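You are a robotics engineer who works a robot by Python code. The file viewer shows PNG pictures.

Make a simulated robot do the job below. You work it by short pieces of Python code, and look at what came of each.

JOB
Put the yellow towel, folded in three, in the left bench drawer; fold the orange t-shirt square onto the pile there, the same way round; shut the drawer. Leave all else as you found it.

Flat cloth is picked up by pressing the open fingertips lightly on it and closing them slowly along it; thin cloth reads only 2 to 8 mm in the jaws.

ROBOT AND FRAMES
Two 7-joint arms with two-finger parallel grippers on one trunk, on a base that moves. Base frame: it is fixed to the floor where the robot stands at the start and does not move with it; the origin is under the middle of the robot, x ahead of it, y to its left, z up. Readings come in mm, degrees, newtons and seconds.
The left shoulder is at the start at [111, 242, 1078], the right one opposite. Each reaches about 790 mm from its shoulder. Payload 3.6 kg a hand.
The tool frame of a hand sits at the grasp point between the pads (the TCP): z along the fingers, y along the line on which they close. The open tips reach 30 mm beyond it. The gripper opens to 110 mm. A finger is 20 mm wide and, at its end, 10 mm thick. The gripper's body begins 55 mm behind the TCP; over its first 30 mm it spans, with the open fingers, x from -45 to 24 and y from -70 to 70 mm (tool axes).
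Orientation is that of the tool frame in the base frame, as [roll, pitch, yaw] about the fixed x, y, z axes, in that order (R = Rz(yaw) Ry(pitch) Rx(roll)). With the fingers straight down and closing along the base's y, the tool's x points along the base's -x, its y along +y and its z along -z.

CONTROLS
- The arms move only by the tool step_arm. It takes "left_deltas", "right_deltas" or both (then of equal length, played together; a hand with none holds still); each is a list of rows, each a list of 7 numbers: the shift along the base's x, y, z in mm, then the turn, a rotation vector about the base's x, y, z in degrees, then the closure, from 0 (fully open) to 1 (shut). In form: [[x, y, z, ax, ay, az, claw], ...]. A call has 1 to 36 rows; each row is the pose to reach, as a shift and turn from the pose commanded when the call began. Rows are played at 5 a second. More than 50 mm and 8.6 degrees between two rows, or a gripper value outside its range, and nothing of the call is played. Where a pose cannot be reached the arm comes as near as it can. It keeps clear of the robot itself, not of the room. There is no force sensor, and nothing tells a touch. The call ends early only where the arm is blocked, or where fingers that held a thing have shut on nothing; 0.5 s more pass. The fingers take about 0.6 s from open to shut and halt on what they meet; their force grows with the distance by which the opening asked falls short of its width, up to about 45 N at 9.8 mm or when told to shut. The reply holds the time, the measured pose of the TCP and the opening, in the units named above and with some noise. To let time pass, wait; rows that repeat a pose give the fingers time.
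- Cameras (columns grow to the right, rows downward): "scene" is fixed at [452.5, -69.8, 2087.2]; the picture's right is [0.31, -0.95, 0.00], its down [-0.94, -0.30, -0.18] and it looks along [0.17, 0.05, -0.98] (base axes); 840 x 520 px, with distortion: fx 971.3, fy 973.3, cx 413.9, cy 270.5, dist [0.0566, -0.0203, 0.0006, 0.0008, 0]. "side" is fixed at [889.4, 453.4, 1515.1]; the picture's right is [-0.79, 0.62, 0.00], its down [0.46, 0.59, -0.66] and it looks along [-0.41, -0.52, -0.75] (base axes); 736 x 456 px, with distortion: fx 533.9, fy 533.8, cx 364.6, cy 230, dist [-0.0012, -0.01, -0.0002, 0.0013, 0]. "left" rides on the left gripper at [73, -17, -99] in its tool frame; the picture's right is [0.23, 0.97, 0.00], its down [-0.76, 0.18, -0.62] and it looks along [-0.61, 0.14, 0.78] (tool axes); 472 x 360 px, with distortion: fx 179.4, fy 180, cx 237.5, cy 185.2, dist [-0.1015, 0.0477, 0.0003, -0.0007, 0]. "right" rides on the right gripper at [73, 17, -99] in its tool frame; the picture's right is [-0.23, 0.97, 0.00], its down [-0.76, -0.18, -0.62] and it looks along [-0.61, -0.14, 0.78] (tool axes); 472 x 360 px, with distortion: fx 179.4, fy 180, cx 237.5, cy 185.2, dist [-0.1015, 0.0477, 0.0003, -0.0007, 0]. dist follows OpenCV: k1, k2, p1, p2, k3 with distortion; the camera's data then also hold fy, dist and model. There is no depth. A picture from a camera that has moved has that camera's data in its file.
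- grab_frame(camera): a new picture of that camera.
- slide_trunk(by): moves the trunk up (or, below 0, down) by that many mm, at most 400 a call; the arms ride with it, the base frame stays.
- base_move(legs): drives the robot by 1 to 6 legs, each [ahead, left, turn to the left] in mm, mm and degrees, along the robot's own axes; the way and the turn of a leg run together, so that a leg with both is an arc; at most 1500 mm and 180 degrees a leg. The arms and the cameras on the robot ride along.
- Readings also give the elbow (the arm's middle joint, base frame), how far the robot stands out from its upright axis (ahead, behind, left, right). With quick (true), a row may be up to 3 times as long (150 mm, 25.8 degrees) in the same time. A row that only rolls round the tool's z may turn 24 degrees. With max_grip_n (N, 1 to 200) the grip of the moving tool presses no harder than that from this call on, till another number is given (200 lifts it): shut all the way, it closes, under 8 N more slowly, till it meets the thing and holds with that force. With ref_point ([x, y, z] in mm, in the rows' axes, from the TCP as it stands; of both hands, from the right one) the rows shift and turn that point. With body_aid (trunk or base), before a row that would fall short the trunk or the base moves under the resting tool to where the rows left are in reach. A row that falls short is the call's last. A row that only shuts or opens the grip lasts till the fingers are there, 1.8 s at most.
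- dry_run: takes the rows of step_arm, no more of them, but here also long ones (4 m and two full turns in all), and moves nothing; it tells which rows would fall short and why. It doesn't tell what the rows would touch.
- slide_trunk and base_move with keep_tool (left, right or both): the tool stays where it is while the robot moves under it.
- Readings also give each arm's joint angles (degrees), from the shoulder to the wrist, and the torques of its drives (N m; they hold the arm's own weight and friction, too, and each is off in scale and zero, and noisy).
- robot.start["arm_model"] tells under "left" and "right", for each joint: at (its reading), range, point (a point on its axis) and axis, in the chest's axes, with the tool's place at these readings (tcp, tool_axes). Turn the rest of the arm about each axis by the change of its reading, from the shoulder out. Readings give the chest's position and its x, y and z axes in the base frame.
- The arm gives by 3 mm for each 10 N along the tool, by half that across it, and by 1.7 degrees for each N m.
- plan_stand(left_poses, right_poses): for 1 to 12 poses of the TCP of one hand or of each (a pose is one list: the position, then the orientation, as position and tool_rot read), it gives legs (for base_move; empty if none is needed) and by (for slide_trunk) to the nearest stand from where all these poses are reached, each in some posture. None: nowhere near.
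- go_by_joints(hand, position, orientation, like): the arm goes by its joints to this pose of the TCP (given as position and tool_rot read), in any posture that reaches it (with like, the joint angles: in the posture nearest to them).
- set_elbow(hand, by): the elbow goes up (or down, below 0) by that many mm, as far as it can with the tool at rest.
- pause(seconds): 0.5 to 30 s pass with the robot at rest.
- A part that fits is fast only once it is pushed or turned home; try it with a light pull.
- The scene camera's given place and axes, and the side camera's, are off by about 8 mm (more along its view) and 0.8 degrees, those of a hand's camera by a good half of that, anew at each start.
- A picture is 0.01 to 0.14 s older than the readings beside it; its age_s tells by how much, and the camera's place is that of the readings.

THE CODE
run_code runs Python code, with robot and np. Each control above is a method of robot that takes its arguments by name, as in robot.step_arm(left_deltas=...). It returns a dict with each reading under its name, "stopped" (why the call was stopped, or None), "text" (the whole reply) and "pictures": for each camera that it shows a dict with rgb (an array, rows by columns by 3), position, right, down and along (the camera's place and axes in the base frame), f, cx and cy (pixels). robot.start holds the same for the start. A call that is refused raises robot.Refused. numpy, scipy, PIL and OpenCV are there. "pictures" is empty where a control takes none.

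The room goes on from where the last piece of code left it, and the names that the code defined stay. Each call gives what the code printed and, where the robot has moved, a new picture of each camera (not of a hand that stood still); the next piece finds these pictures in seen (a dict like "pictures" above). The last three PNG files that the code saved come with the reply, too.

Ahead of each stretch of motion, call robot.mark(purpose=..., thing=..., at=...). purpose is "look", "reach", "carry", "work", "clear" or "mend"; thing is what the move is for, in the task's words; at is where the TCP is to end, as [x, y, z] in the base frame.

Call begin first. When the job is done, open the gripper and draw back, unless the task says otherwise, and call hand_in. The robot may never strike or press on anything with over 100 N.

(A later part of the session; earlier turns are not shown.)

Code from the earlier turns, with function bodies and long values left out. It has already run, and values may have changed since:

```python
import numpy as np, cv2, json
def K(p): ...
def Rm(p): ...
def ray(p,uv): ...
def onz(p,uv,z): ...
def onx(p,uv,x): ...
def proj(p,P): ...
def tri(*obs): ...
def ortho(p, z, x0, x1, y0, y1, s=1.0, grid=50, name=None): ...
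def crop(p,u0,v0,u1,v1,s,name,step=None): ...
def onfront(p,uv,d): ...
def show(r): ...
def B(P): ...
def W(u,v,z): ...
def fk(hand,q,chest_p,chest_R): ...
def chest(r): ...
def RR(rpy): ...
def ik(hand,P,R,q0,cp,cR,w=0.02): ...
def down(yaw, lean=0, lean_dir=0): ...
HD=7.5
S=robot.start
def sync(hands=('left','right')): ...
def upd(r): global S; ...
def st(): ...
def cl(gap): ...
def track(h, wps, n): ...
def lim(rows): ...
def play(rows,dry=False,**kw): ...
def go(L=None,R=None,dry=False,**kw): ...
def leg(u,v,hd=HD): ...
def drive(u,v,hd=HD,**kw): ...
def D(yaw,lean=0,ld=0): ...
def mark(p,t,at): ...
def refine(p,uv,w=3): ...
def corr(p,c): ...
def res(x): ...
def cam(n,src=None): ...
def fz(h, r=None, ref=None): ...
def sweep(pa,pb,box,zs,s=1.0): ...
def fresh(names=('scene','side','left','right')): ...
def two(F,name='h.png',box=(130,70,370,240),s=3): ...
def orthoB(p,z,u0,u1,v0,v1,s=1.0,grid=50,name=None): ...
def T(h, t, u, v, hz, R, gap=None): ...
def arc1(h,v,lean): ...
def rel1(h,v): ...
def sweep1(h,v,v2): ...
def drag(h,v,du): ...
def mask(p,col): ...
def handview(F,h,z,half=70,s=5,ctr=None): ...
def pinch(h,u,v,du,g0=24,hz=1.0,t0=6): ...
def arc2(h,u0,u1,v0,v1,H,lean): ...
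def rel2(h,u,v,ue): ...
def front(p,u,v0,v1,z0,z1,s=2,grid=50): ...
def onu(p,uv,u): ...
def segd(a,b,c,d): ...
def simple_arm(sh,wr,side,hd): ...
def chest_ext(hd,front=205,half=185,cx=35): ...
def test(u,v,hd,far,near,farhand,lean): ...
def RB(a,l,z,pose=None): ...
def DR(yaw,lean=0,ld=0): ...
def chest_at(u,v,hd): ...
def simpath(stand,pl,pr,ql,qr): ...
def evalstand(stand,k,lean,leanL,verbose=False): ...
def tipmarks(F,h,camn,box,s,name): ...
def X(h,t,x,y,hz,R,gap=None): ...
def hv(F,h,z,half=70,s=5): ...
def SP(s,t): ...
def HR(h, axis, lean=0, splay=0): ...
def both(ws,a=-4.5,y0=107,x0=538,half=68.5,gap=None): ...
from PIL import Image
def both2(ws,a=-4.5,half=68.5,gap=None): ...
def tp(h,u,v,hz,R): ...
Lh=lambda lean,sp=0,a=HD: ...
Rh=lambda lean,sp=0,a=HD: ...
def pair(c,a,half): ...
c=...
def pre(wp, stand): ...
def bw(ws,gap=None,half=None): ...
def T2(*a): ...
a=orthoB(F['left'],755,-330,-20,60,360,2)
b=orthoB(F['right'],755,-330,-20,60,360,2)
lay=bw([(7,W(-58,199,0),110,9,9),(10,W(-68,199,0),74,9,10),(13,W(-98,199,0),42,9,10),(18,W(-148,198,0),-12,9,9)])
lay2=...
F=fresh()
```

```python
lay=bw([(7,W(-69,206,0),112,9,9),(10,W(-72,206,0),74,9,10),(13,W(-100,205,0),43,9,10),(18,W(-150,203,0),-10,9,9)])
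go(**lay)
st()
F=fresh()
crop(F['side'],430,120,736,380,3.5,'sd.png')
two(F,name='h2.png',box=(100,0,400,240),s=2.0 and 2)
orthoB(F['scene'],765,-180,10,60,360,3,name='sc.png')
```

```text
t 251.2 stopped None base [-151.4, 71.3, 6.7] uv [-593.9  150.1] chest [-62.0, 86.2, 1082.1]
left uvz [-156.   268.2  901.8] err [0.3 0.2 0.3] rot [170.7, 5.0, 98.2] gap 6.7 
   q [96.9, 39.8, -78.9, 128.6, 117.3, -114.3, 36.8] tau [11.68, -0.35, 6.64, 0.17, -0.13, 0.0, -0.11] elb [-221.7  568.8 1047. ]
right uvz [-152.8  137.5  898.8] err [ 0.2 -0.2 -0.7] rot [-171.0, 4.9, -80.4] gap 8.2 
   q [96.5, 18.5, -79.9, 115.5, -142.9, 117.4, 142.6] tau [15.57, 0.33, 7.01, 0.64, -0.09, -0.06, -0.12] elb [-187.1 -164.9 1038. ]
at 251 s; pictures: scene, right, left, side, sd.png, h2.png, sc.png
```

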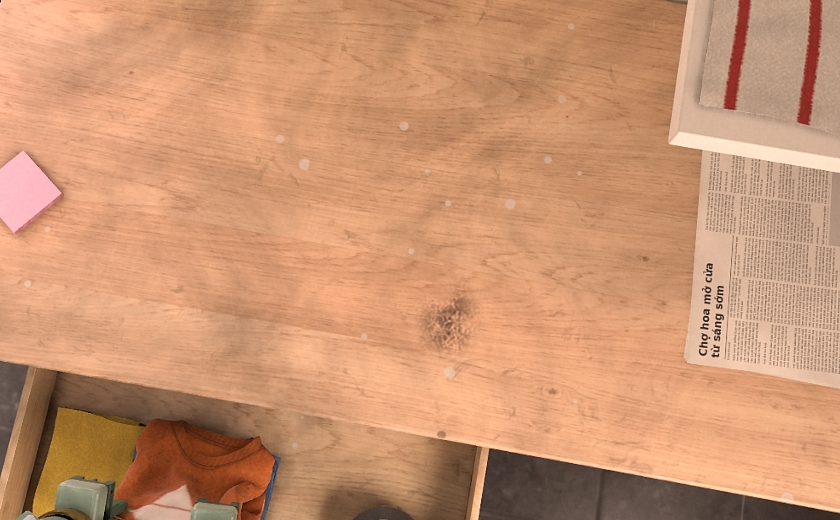

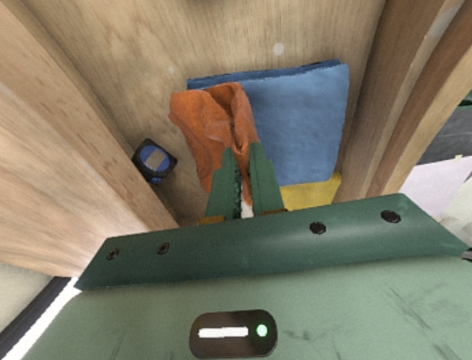

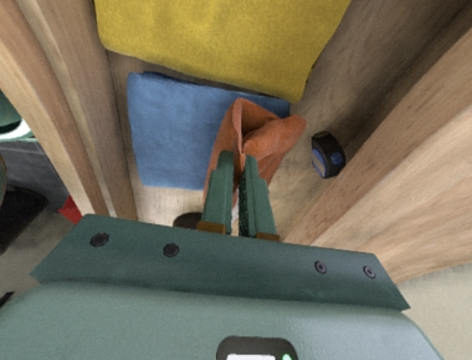

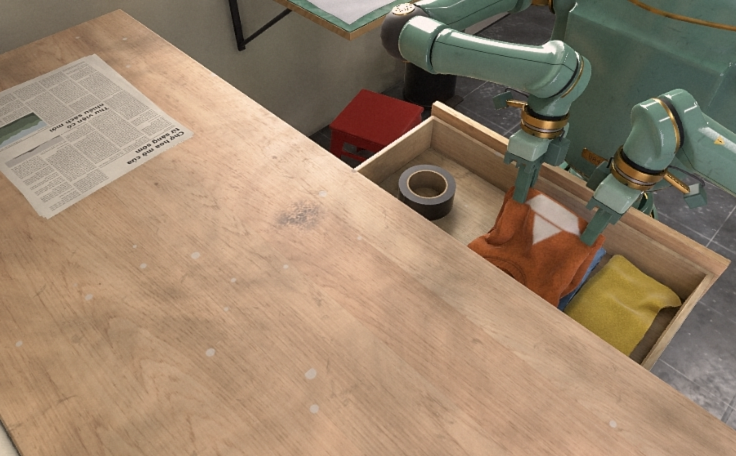

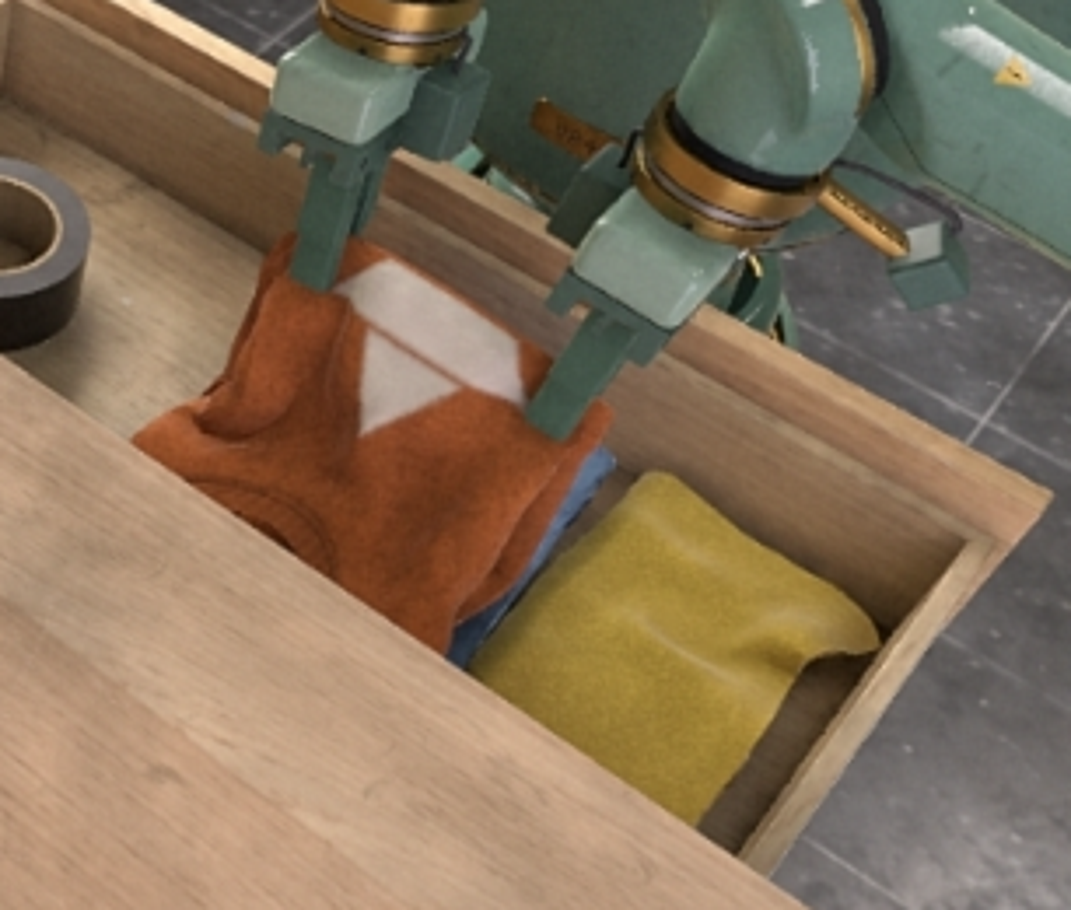

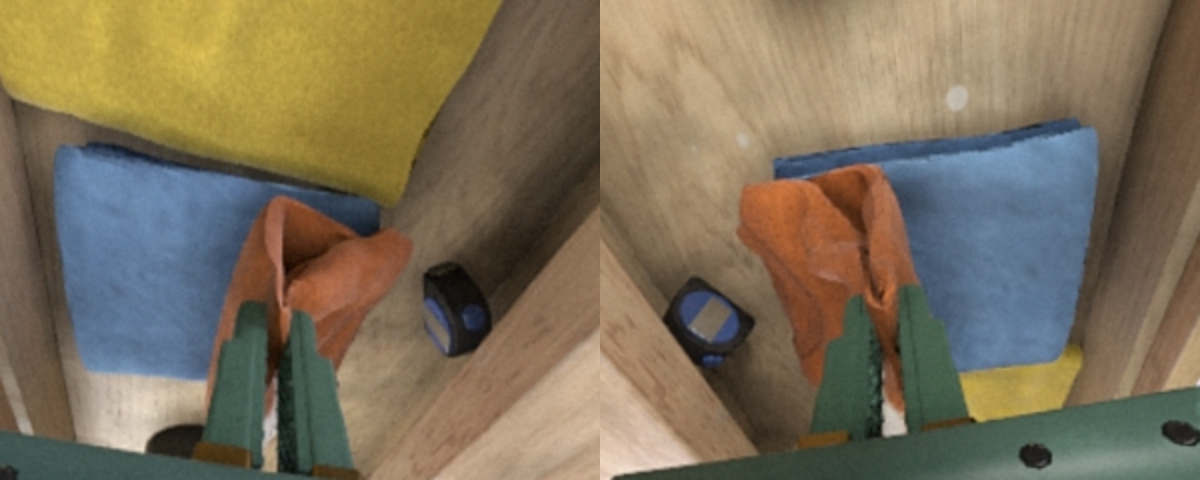

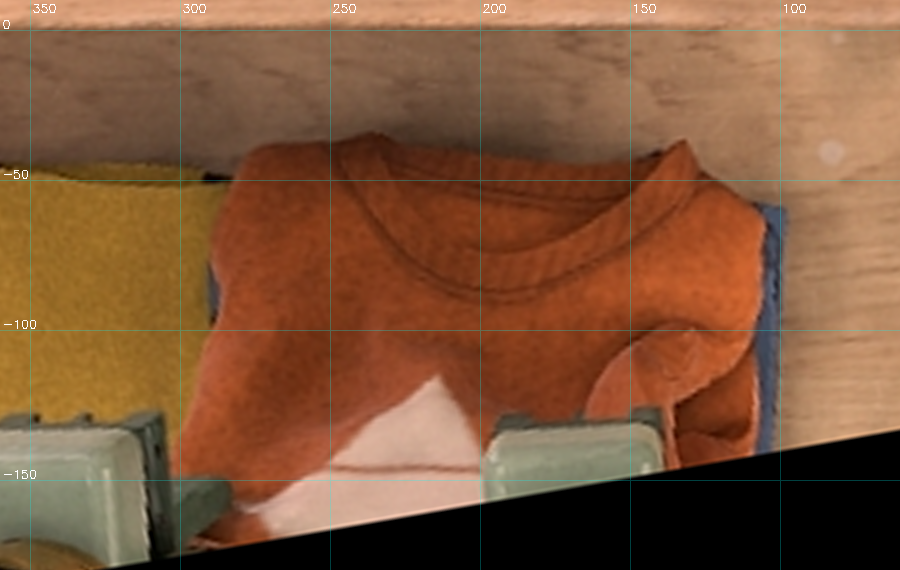

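```python
a=orthoB(F['left'],755,-330,-20,60,360,2);b=orthoB(F['right'],755,-330,-20,60,360,2)
Image.fromarray(np.hstack([a,b])).save('h.png')
```

```text
at 251 s; pictures: h.png
```

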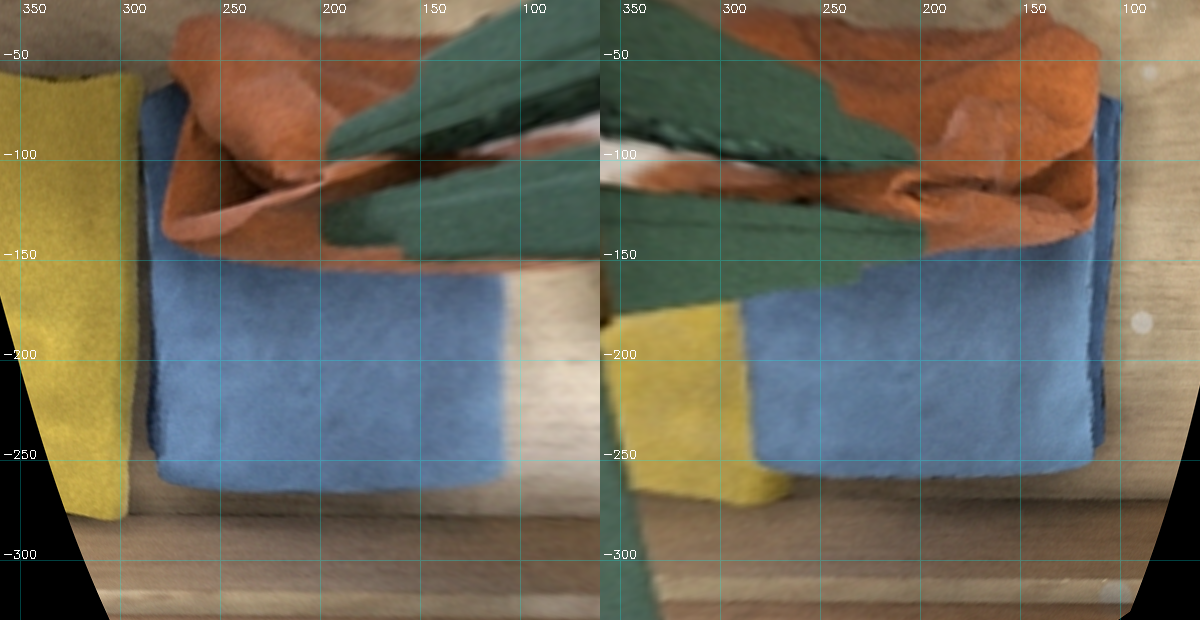

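```python
lay=bw([(5,W(-198,201,0),-64,9.3,7),(9,W(-230,199,0),-98,9.6,5),(12,W(-241,198,0),-108,9.8,4)])
go(**lay)
st();S1=dict(S)
F=fresh()
crop(F['side'],430,120,736,380,3.5,'sd.png')
two(F,name='h2.png',box=(60,0,440,240),s=2)
orthoB(F['scene'],765,-180,10,60,360,3,name='sc.png')
```

```text
t 254.3 stopped None base [-151.4, 71.3, 6.7] uv [-593.9  150.1] chest [-61.9, 86.4, 1081.2]
left uvz [-245.5  262.7  804.2] err [ 0.2 -0.3  0.4] rot [175.8, 5.0, 99.6] gap 6.9 
   q [82.4, 39.5, -88.0, 139.7, 100.2, -111.0, 47.8] tau [8.95, -0.14, 4.55, 2.28, 0.47, 0.29, -0.09] elb [-237.7  566.9  977.9]
right uvz [-240.2  133.1  803.2] err [0.2 0.3 1.4] rot [-175.6, 5.3, -79.9] gap 8.3 
   q [83.3, 19.4, -88.5, 126.9, -153.1, 114.2, 154.4] tau [11.3, -0.66, 4.62, 2.5, 0.7, 0.33, 0.0] elb [-206.1 -169.5  965.1]
at 254 s; pictures: scene, right, left, side, sd.png, h2.png, sc.png
```

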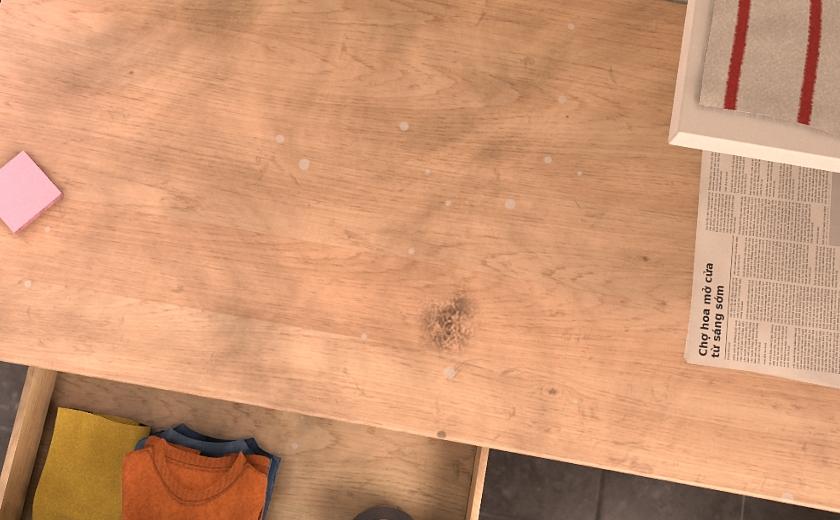

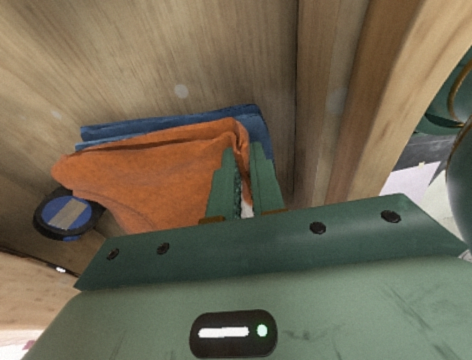

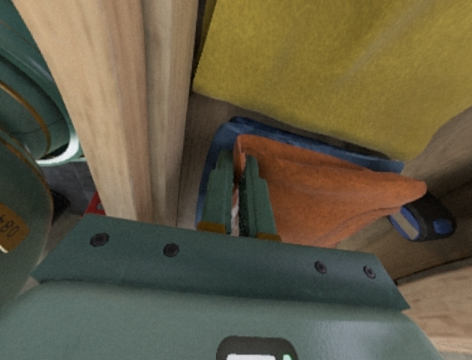

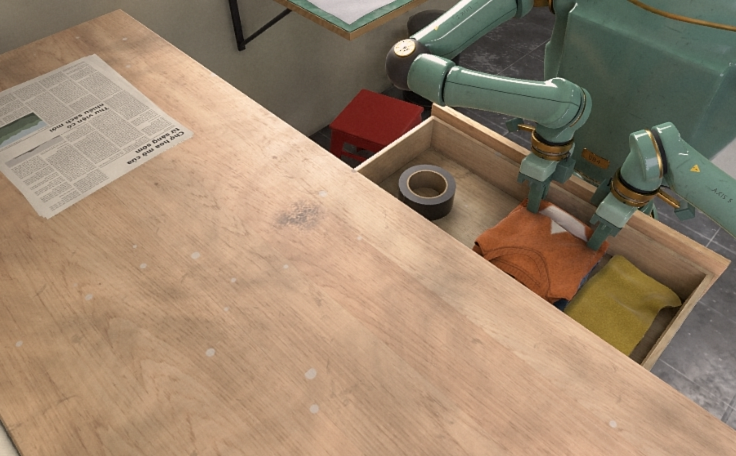

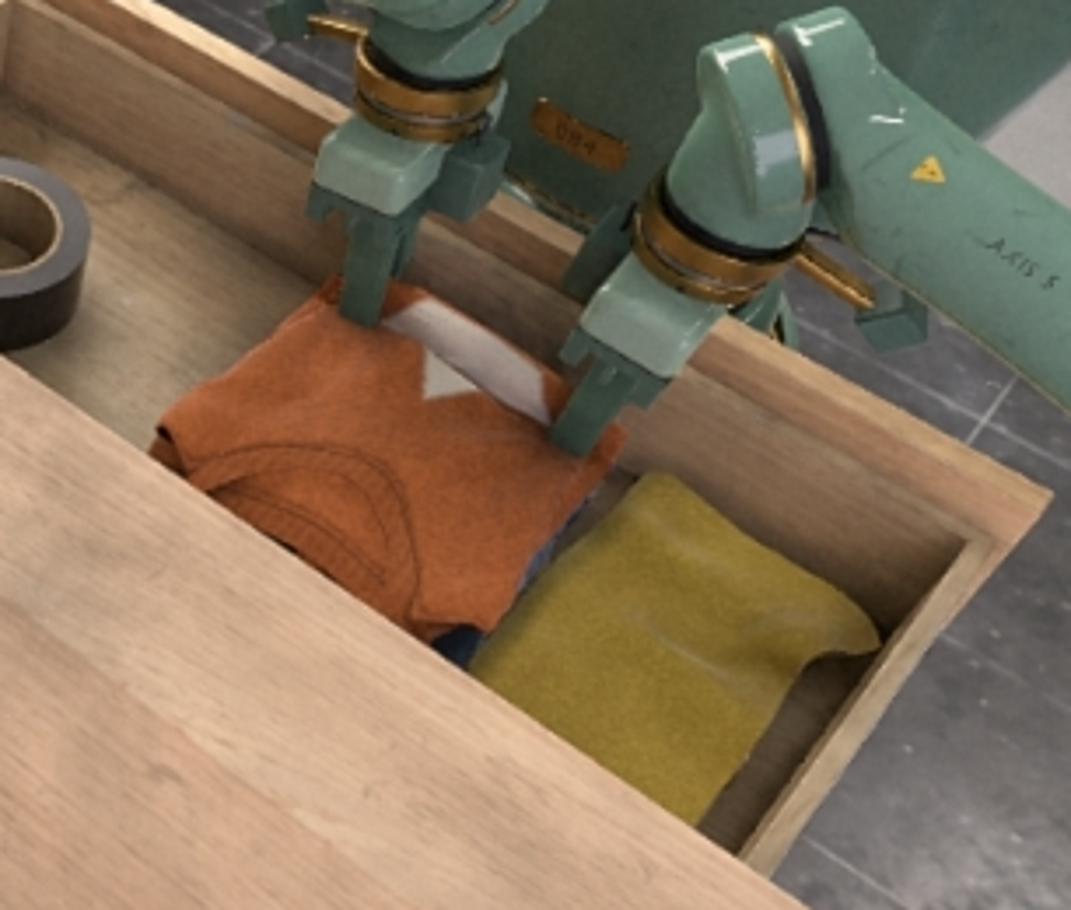

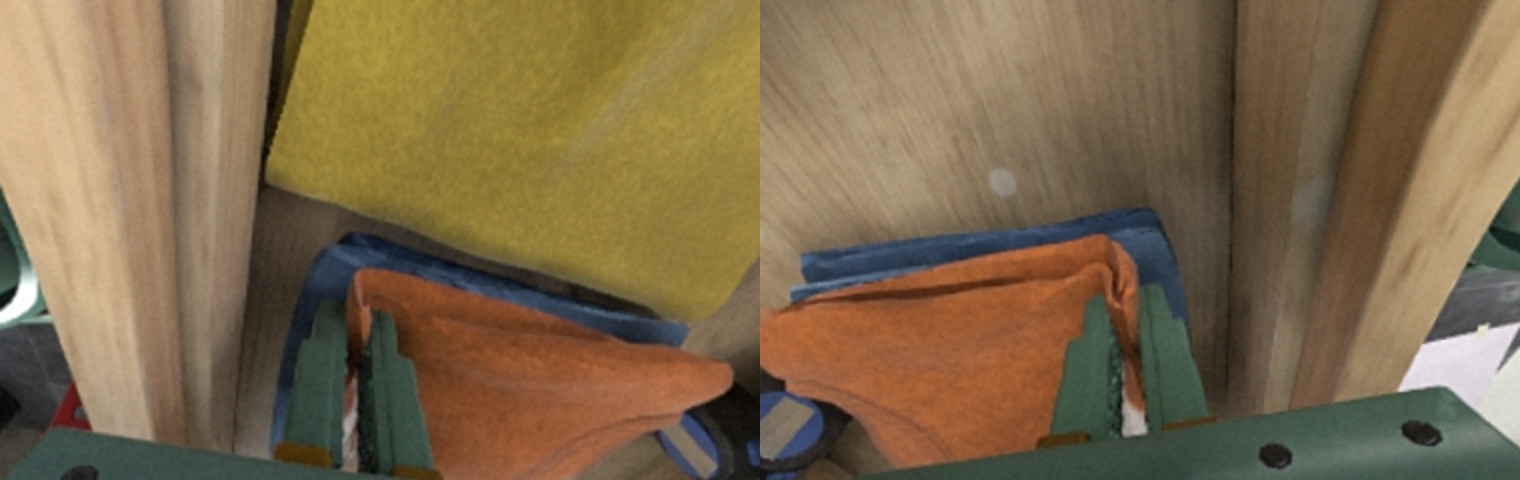

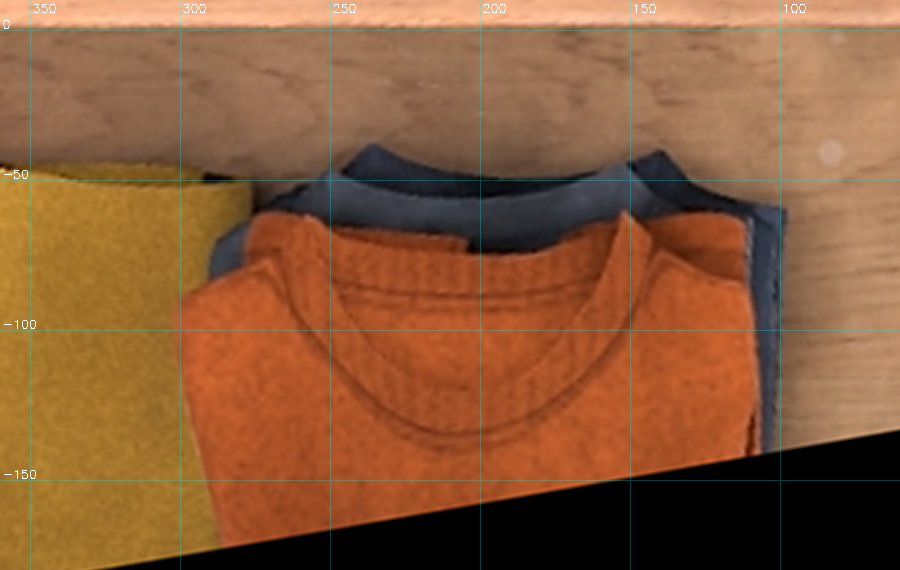

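```python
print(fz('left'),fz('right'))
a=bw([(1,W(-241,198,0),-108.5,9.8,4)],gap=13);b=bw([(4,W(-245,198,0),-107,9.8,3)],gap=27);c=bw([(7,W(-243,198,0),-72,9.8,4),(11,W(-225,198,0),-20,9.8,6)],gap=30)
mark('clear','orange t-shirt',W(-228,198,892))
go(L=a['L']+b['L']+c['L'],R=a['R']+b['R']+c['R'])
st()
F=fresh()
crop(F['side'],430,160,736,380,3.5,'sd.png')
two(F,name='h2.png',box=(60,0,440,240),s=2)
a=orthoB(F['left'],772,-330,-20,60,440,2);b=orthoB(F['right'],772,-330,-20,60,360,2)
Image.fromarray(np.hstack([a,b])).save('h.png')
```

```text
Traceback (most recent call last):
  File "code93", line 1, in <module>
    print(fz('left'),fz('right'))
          ~~^^^^^^^^
  File "code13", line 7, in fz
    dt=np.array(r[h+'_joint torques'])-np.array(ref[h+'_joint torques'])
                                                ~~~^^^^^^^^^^^^^^^^^^^^
TypeError: 'NoneType' object is not subscriptable
at 254 s; pictures: none, as the robot has not moved
```

```python
a=bw([(1,W(-241,198,0),-108.5,9.8,4)],gap=13);b=bw([(4,W(-245,198,0),-107,9.8,3)],gap=27);c=bw([(7,W(-243,198,0),-72,9.8,4),(11,W(-225,198,0),-20,9.8,6)],gap=30)
mark('clear','orange t-shirt',W(-228,198,892))
go(L=a['L']+b['L']+c['L'],R=a['R']+b['R']+c['R'])
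st()
F=fresh()
crop(F['side'],430,160,736,380,3.5,'sd.png')
two(F,name='h2.png',box=(60,0,440,240),s=2)
a=orthoB(F['left'],772,-330,-20,60,440,2);b=orthoB(F['right'],772,-330,-20,60,360,2)
Image.fromarray(np.hstack([a,b])).save('h.png')
```

```text
t 257.3 stopped None base [-151.4, 71.3, 6.7] uv [-593.9  150.1] chest [-61.5, 86.1, 1081.1]
left uvz [-230.6  263.2  892.2] err [0.1 0.2 0.5] rot [174.0, 4.7, 99.2] gap 29.9 
   q [99.4, 39.0, -83.4, 140.8, 119.6, -112.6, 50.8] tau [10.22, 0.18, 5.99, -0.19, 0.02, -0.06, -0.15] elb [-218.3  564.4 1053.8]
right uvz [-225.9  132.2  889.8] err [-0.3 -0.6  0.1] rot [-174.2, 5.1, -79.9] gap 30.1 
   q [93.5, 18.2, -79.5, 127.8, -143.6, 122.1, 151.6] tau [13.95, -0.18, 6.61, 0.26, -0.09, -0.07, -0.03] elb [-188.9 -163.6 1020.8]
at 257 s; pictures: scene, right, left, side, sd.png, h2.png, h.png
```

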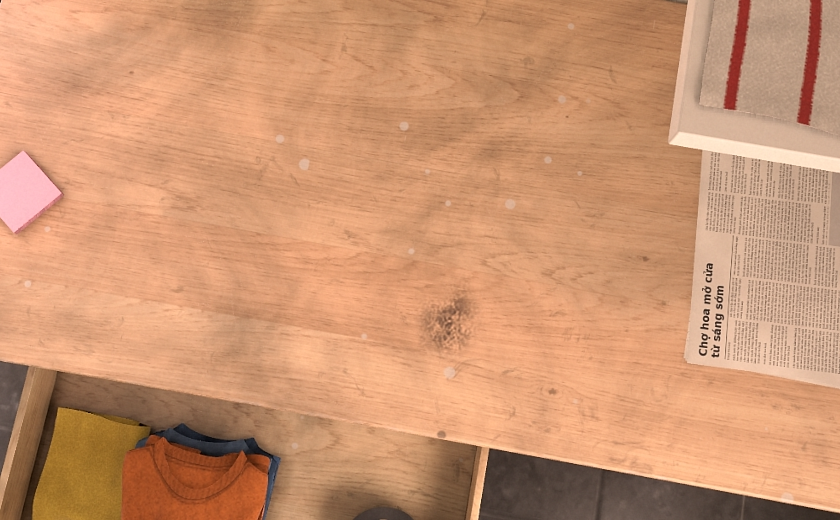

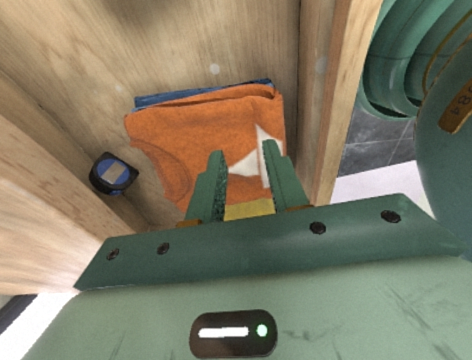

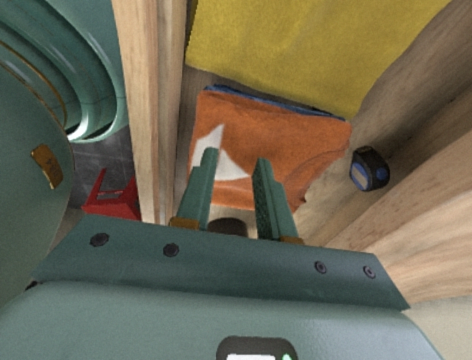

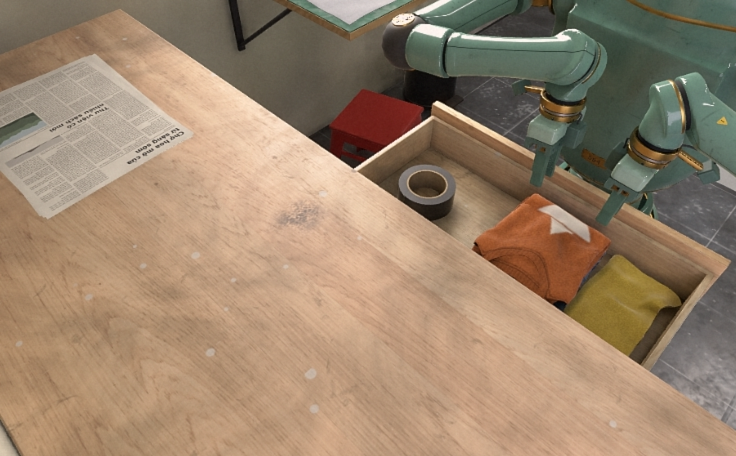

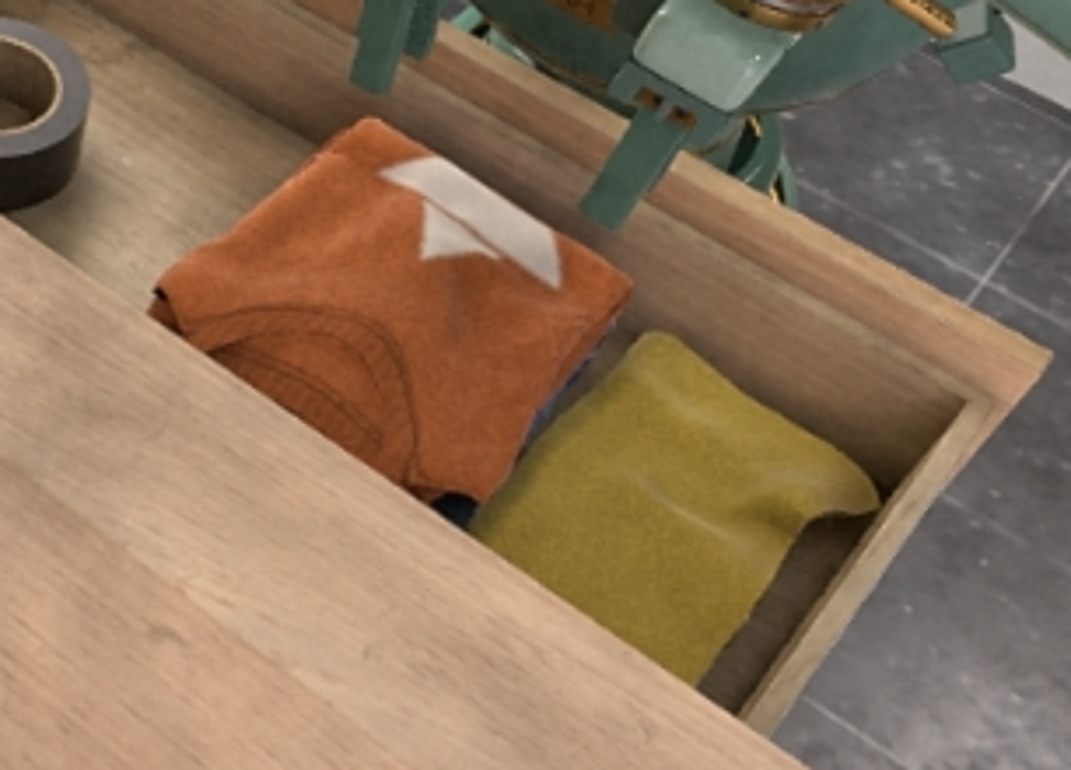

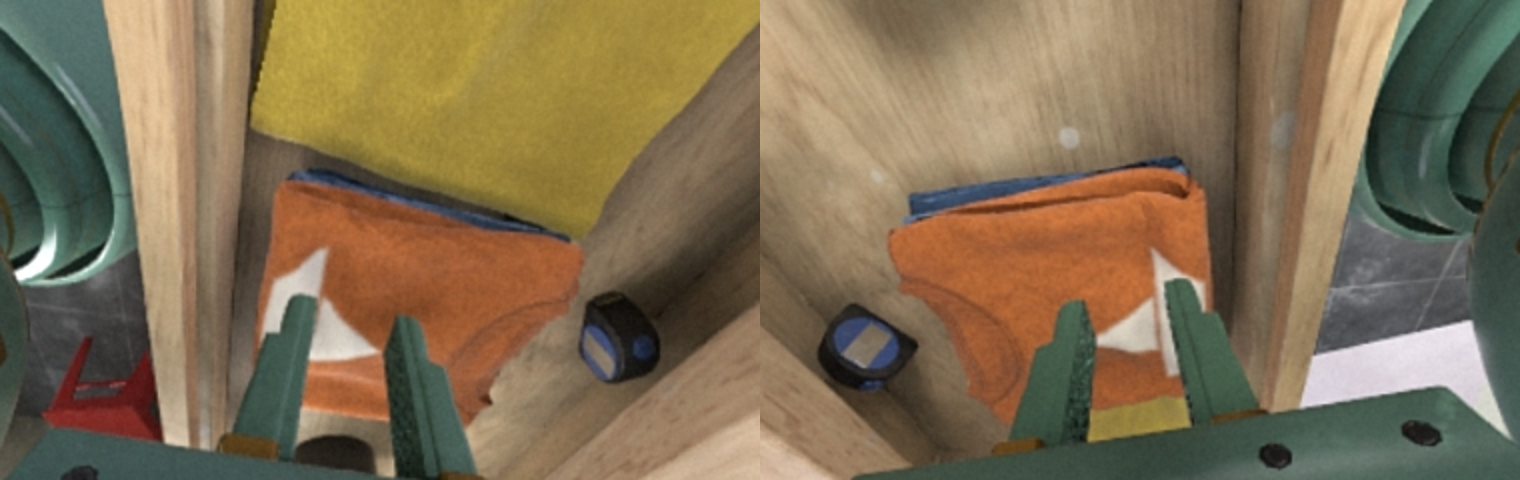

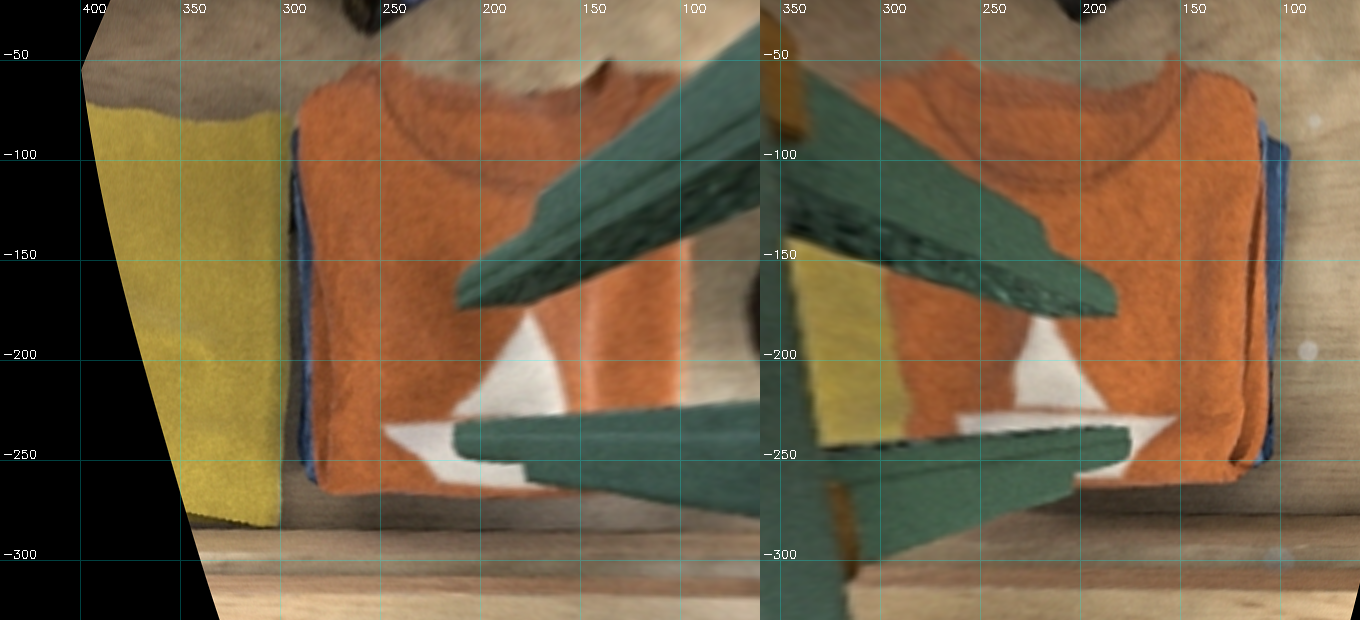

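```python
F=fresh()
crop(F['left'],170,70,370,230,5,'l.png',step=10)
crop(F['right'],110,65,310,225,5,'r.png',step=10)
crop(F['side'],465,180,695,365,4.5,'sd.png',step=10)
```

```text
at 257 s; pictures: l.png, r.png, sd.png
```

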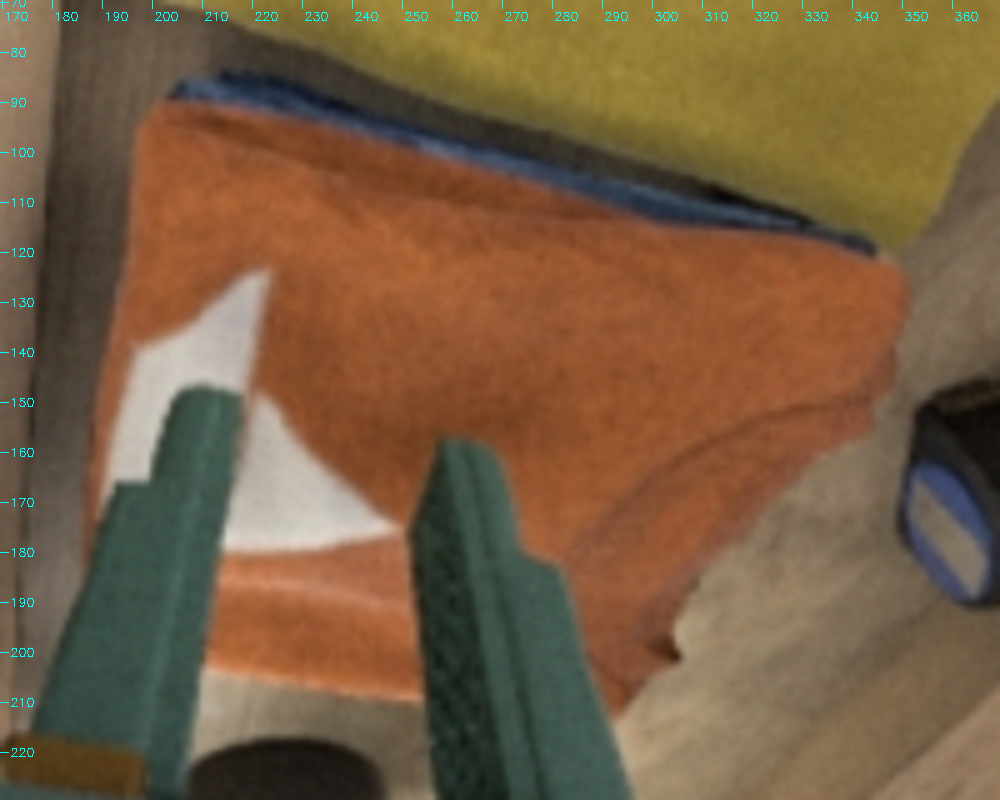

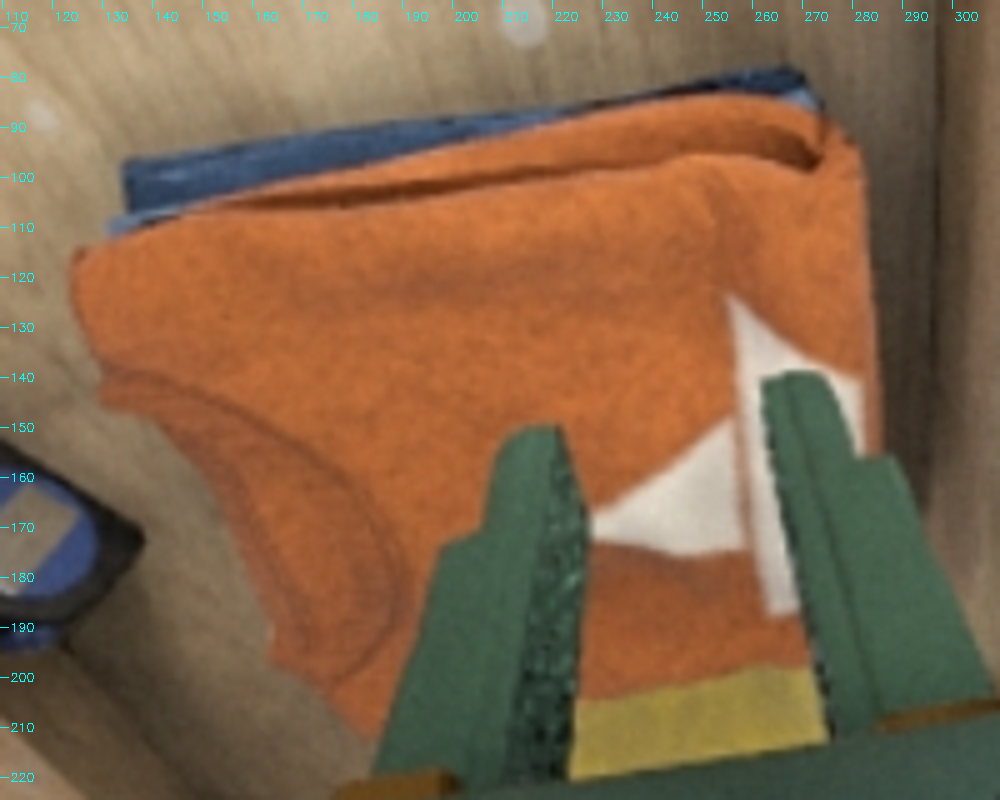

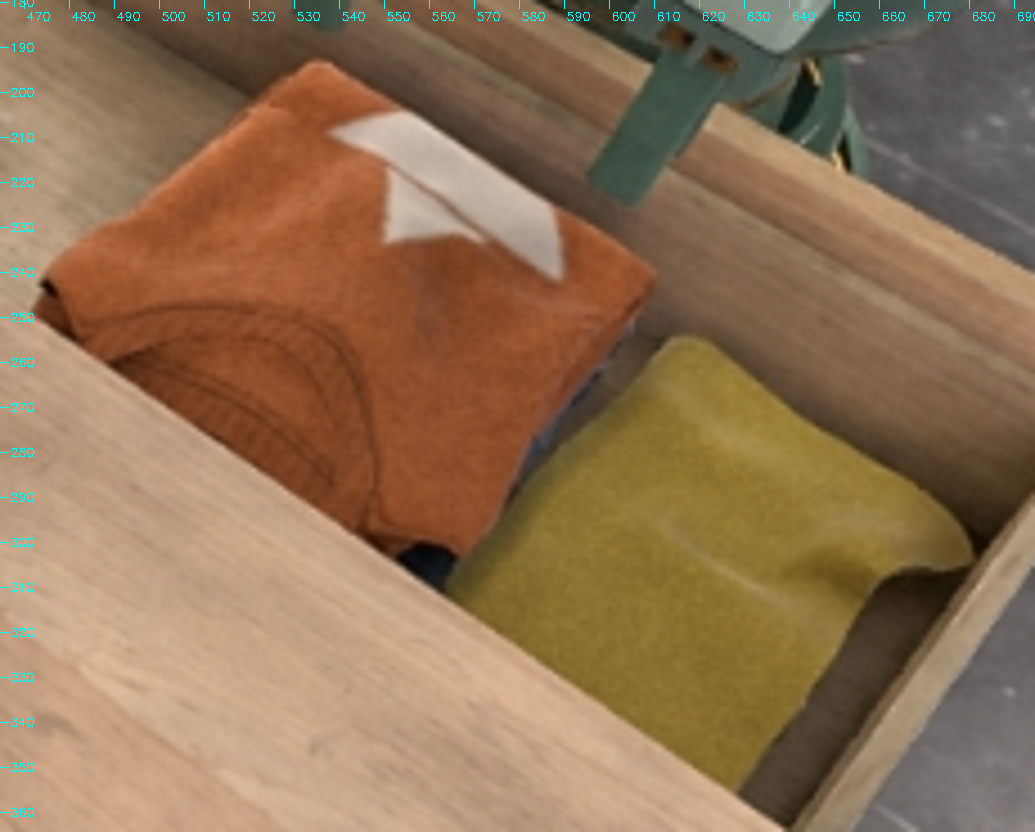

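```python
for nm,obs in [('sail',[(F['side'],(550,233.5)),(F['left'],(250,175)),(F['right'],(227,169))]),
 ('sail LR',[(F['left'],(250,175)),(F['right'],(227,169))]),
 ('boatL',[(F['side'],(589,242)),(F['left'],(223.5,123)),(F['right'],(263,188))]),
 ('boatR',[(F['side'],(537.5,209)),(F['right'],(255,123))]),
 ('collarL',[(F['left'],(343,156)),(F['right'],(163.5,197)),(F['scene'],(161,437))]),
 ('collarR',[(F['left'],(309,186)),(F['right'],(129,145)),(F['scene'],(242,451))]),
 ('shL',[(F['left'],(348,122)),(F['side'],(566.5,303)),(F['scene'],(124,454))]),
 ('shR',[(F['right'],(125,115)),(F['side'],(474,241)),(F['scene'],(267,474))]),
 ('foldL',[(F['left'],(198,94)),(F['side'],(610,240))]),
 ('foldR',[(F['right'],(279,93)),(F['side'],(535,193))]),
 ]:
    r=tri(*obs);print(nm,B(r[0]),r[1])
for z in (730,745,760,775): print(z,B(onz(F['side'],(680.5,304),z)),B(onz(F['side'],(659,309),z)),B(onz(F['side'],(617,254.5),z)))
Image.fromarray(F['left']['rgb']).resize((944,720),Image.BICUBIC).save('l.png')
crop(F['scene'],20,360,300,520,4,'sc.png',step=20)
```

```text
sail [[-185.3  195.9  797.1]] [1.9, 1.6, 0.8]
sail LR [[-185.2  197.3  796.4]] [0.3, 0.3]
boatL [[-230.8  251.8  781.7]] [2.1, 3.6, 3.4]
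boatR [[-229.3  142.7  789.7]] [0.1, 0.1]
collarL [[-60.1 251.5 786.6]] [2.3, 1.8, 2.5]
collarR [[-52.5 155.9 763.8]] [9.4, 10.4, 9.4]
shL [[-88.5 293.5 784.5]] [0.9, 4.1, 3.4]
shR [[-82.6 107.3 789.8]] [1.1, 1.2, 0.8]
foldL [[-266.6  275.2  777.1]] [1.9, 1.9]
foldR [[-257.6  115.8  792.7]] [1.9, 1.9]
730 [[-267.7  423.9  730. ]] [[-231.4  401.8  730. ]] [[-292.3  292.3  730. ]]
745 [[-253.2  423.4  745. ]] [[-217.6  401.7  745. ]] [[-277.3  294.2  745. ]]
760 [[-238.7  422.8  760. ]] [[-203.8  401.5  760. ]] [[-262.3  296.2  760. ]]
775 [[-224.2  422.2  775. ]] [[-190.   401.4  775. ]] [[-247.4  298.1  775. ]]
at 257 s; pictures: l.png, sc.png
```

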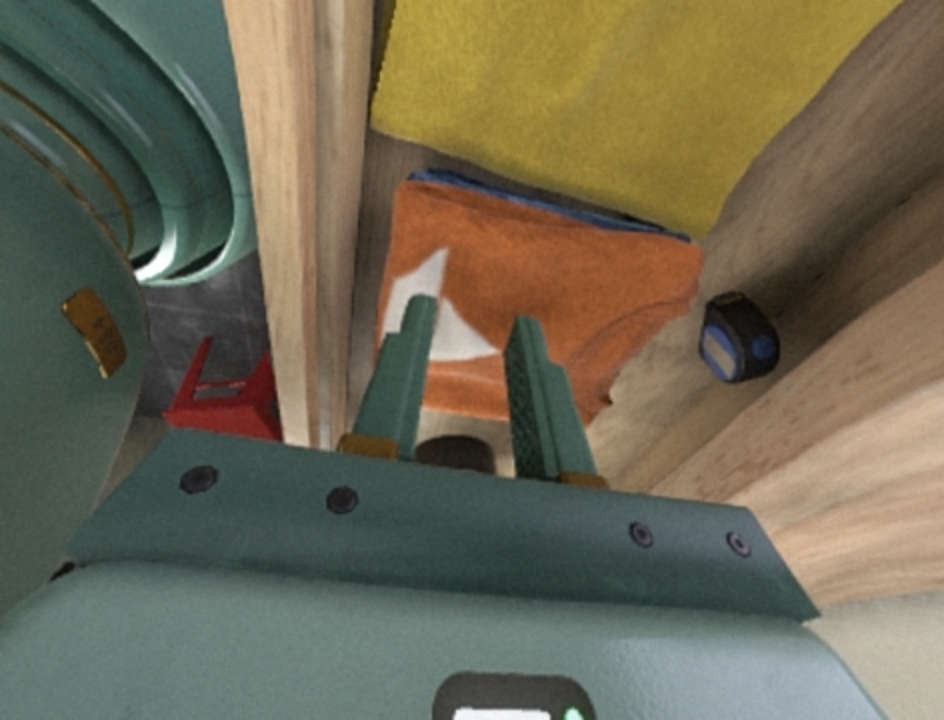

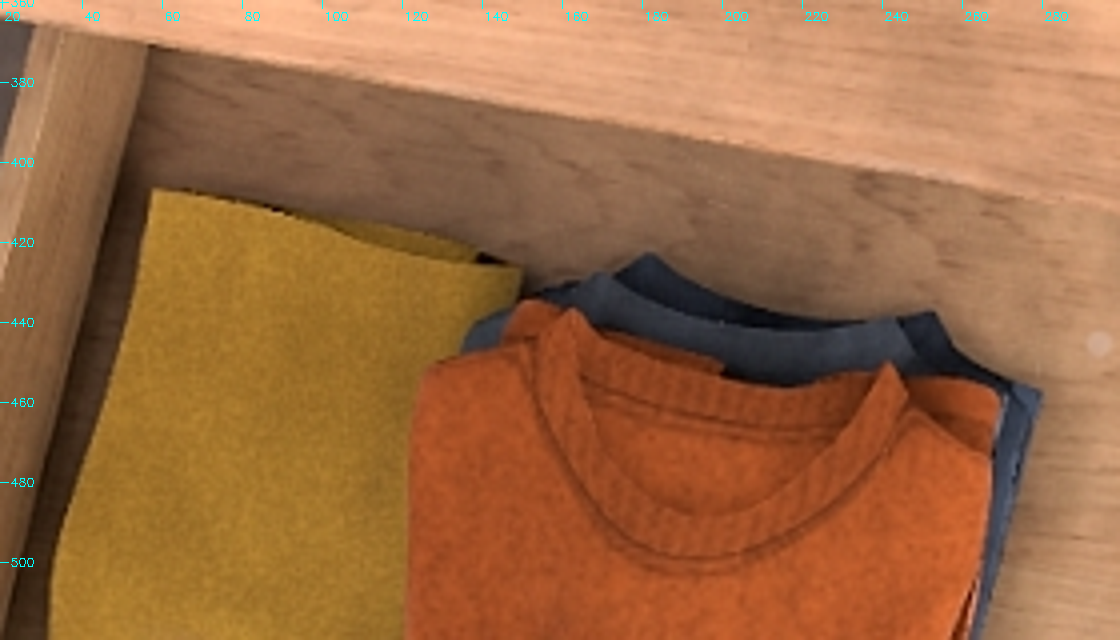

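```python
qL=S['left_joint angles'];qR=S['right_joint angles']
def simL(stand,ws,q,h='left'):
    cp,cR=chest_at(*stand);q=np.array(q,float)
    for (u,v,z,R) in ws:
        P=W(u,v,z)-R.apply([0,0,30]);q,e=ik(h,P,R,q,cp,cR);J=fk(h,q,cp,cR)[2]
        print((u,v,z),q.round(0),round(e),'elb',B(J[3]).round(0),'wrist',B(J[5]).round(0))
for stand in [(-770,80,0),(-770,150,0),(-790,120,0)]:
    print(stand)
    u0=stand[0];v0=stand[1]
    ws=[(u0+369,v0+110,862,Lh(6,5,9.8)),(u0+395,v0+120,830,Lh(25,3)),(u0+420,230,795,Lh(42)),(-322,235,778,Lh(52)),(-250,235,775,Lh(62)),(-150,235,772,Lh(72)),(-50,235,770,Lh(80)),(54,235,770,Lh(85))]
    simL(stand,ws,qL)
```

```text
(-770, 80, 0)
(-401, 190, 862) [  98.   39.  -83.  140.  119. -112.   49.] 0 elb [[-399.  495. 1052.]] wrist [[-425.  208. 1080.]]
(-375, 200, 830) [  99.   37.  -97.  144.   92. -113.   54.] 15 elb [[-393.  485. 1047.]] wrist [[-454.  203. 1028.]]
(-350, 230, 795) [ 106.   31. -126.  144.   62. -113.   72.] 20 elb [[-379.  463. 1065.]] wrist [[-482.  218.  949.]]
(-322, 235, 778) [ 101.   33. -133.  143.   48. -120.   77.] 0 elb [[-386.  471. 1040.]] wrist [[-495.  235.  913.]]
(-250, 235, 775) [ 103.   30. -136.  130.   35. -112.   75.] 0 elb [[-378.  459. 1049.]] wrist [[-444.  235.  878.]]
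(-150, 235, 772) [ 104.   24. -140.  110.   24.  -98.   75.] 0 elb [[-366.  430. 1054.]] wrist [[-359.  235.  840.]]
(-50, 235, 770) [ 101.   16. -142.   84.   15.  -83.   77.] 0 elb [[-355.  388. 1037.]] wrist [[-267.  235.  808.]]
(54, 235, 770) [  92.    3. -147.   44.    7.  -57.   78.] 0 elb [[-359.  322.  986.]] wrist [[-165.  235.  789.]]
(-770, 150, 0)
(-401, 260, 862) [  98.   39.  -83.  140.  119. -112.   49.] 0 elb [[-399.  565. 1052.]] wrist [[-425.  278. 1080.]]
(-375, 270, 830) [  99.   37.  -97.  144.   92. -113.   54.] 15 elb [[-393.  555. 1047.]] wrist [[-454.  273. 1028.]]
(-350, 230, 795) [  92.   23. -110.  141.   76. -134.   78.] 0 elb [[-370.  487. 1000.]] wrist [[-497.  230.  958.]]
(-322, 235, 778) [  90.   22. -118.  136.   60. -134.   79.] 0 elb [[-374.  487.  988.]] wrist [[-495.  235.  913.]]
(-250, 235, 775) [  95.   21. -125.  124.   45. -120.   74.] 0 elb [[-365.  480. 1012.]] wrist [[-444.  235.  878.]]
(-150, 235, 772) [  99.   16. -131.  105.   31. -102.   71.] 0 elb [[-356.  455. 1028.]] wrist [[-359.  235.  840.]]
(-50, 235, 770) [  98.    8. -136.   79.   20.  -85.   71.] 0 elb [[-352.  415. 1018.]] wrist [[-267.  235.  808.]]
(54, 235, 770) [  87.   -6. -143.   32.   10.  -54.   69.] 0 elb [[-372.  340.  962.]] wrist [[-165.  235.  789.]]
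(-790, 120, 0)
(-421, 230, 862) [  98.   39.  -83.  140.  119. -112.   49.] 0 elb [[-419.  535. 1052.]] wrist [[-445.  248. 1080.]]
(-395, 240, 830) [  99.   37.  -97.  144.   92. -113.   54.] 15 elb [[-413.  525. 1047.]] wrist [[-474.  243. 1028.]]
(-370, 230, 795) [  91.   30. -111.  144.   71. -131.   73.] 2 elb [[-404.  492. 1002.]] wrist [[-516.  229.  958.]]
(-322, 235, 778) [  92.   30. -119.  137.   51. -123.   69.] 0 elb [[-406.  496. 1001.]] wrist [[-495.  235.  913.]]
(-250, 235, 775) [  95.   28. -124.  124.   37. -111.   66.] 0 elb [[-398.  486. 1015.]] wrist [[-444.  235.  878.]]
(-150, 235, 772) [  98.   22. -129.  103.   24.  -95.   65.] 0 elb [[-385.  458. 1023.]] wrist [[-359.  235.  840.]]
(-50, 235, 770) [  96.   13. -132.   76.   13.  -78.   67.] 0 elb [[-376.  410. 1011.]] wrist [[-267.  235.  808.]]
(54, 235, 770) [  81.   -8. -142.   15.    1.  -41.   70.] 0 elb [[-406.  302.  935.]] wrist [[-165.  235.  789.]]
at 257 s; pictures: none, as the robot has not moved
```

```python
def Z(t,u,v,z,R,gap=None): return (t,W(u,v,z)-R.apply([0,0,30]),R,gap)
def pushpath(u0,v0,vp):
    return [Z(4,u0+392,v0+100,838,Lh(22,3),15),Z(8,u0+422,vp+4,800,Lh(40),0),Z(11,-334,vp,780,Lh(50),0),Z(14,-305,vp,777,Lh(55),0),Z(18,-235,vp,775,Lh(63),0),Z(23,-130,vp,772,Lh(73),0),Z(28,-25,vp,770,Lh(80),0),Z(32,35,vp,770,Lh(82),0),Z(35,56,vp,770,Lh(82),0)]
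for stand,vp in [((-778,150,-0.8),228),((-790,150,-0.8),228),((-778,130,-0.8),228)]:
    L=[pre(w,stand) for w in pushpath(stand[0],stand[1],vp)]
    Rr=[pre(Z(9,stand[0]+420,stand[1]-190,900,Rh(12,5,0),60),stand)]
    print(stand);go(L=L,R=Rr,dry=True)
```

```text
(-778, 150, -0.8)
DRY {'left': (22.0, 5.3), 'right': (30.6, 1.9)} left hand would fall short: row 4, 5 (row 4: joint 4 at its end (1 is at the shoulder); short by 5.0 mm and 3.0 degrees; another posture of the arm reaches the last pose; with body_aid the robot looks for a place from which the rows are in reach)
(-790, 150, -0.8)
DRY {'left': (22.0, 5.3), 'right': (30.6, 1.9)} left hand would fall short: row 4, 5, 35 (row 4: joint 4 at its end (1 is at the shoulder); short by 5.0 mm and 3.0 degrees; the last pose is in reach with the trunk moved by -100.0 mm; with body_aid the robot looks for a place from which the rows are in reach)
(-778, 130, -0.8)
DRY {'left': (22.0, 5.3), 'right': (30.6, 1.9)} left hand would fall short: row 4, 5, 6, 7 (row 4: joint 4 at its end (1 is at the shoulder); short by 4.0 mm and 2.0 degrees; another posture of the arm reaches the last pose; with body_aid the robot looks for a place from which the rows are in reach)
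at 257 s; pictures: scene, side
```

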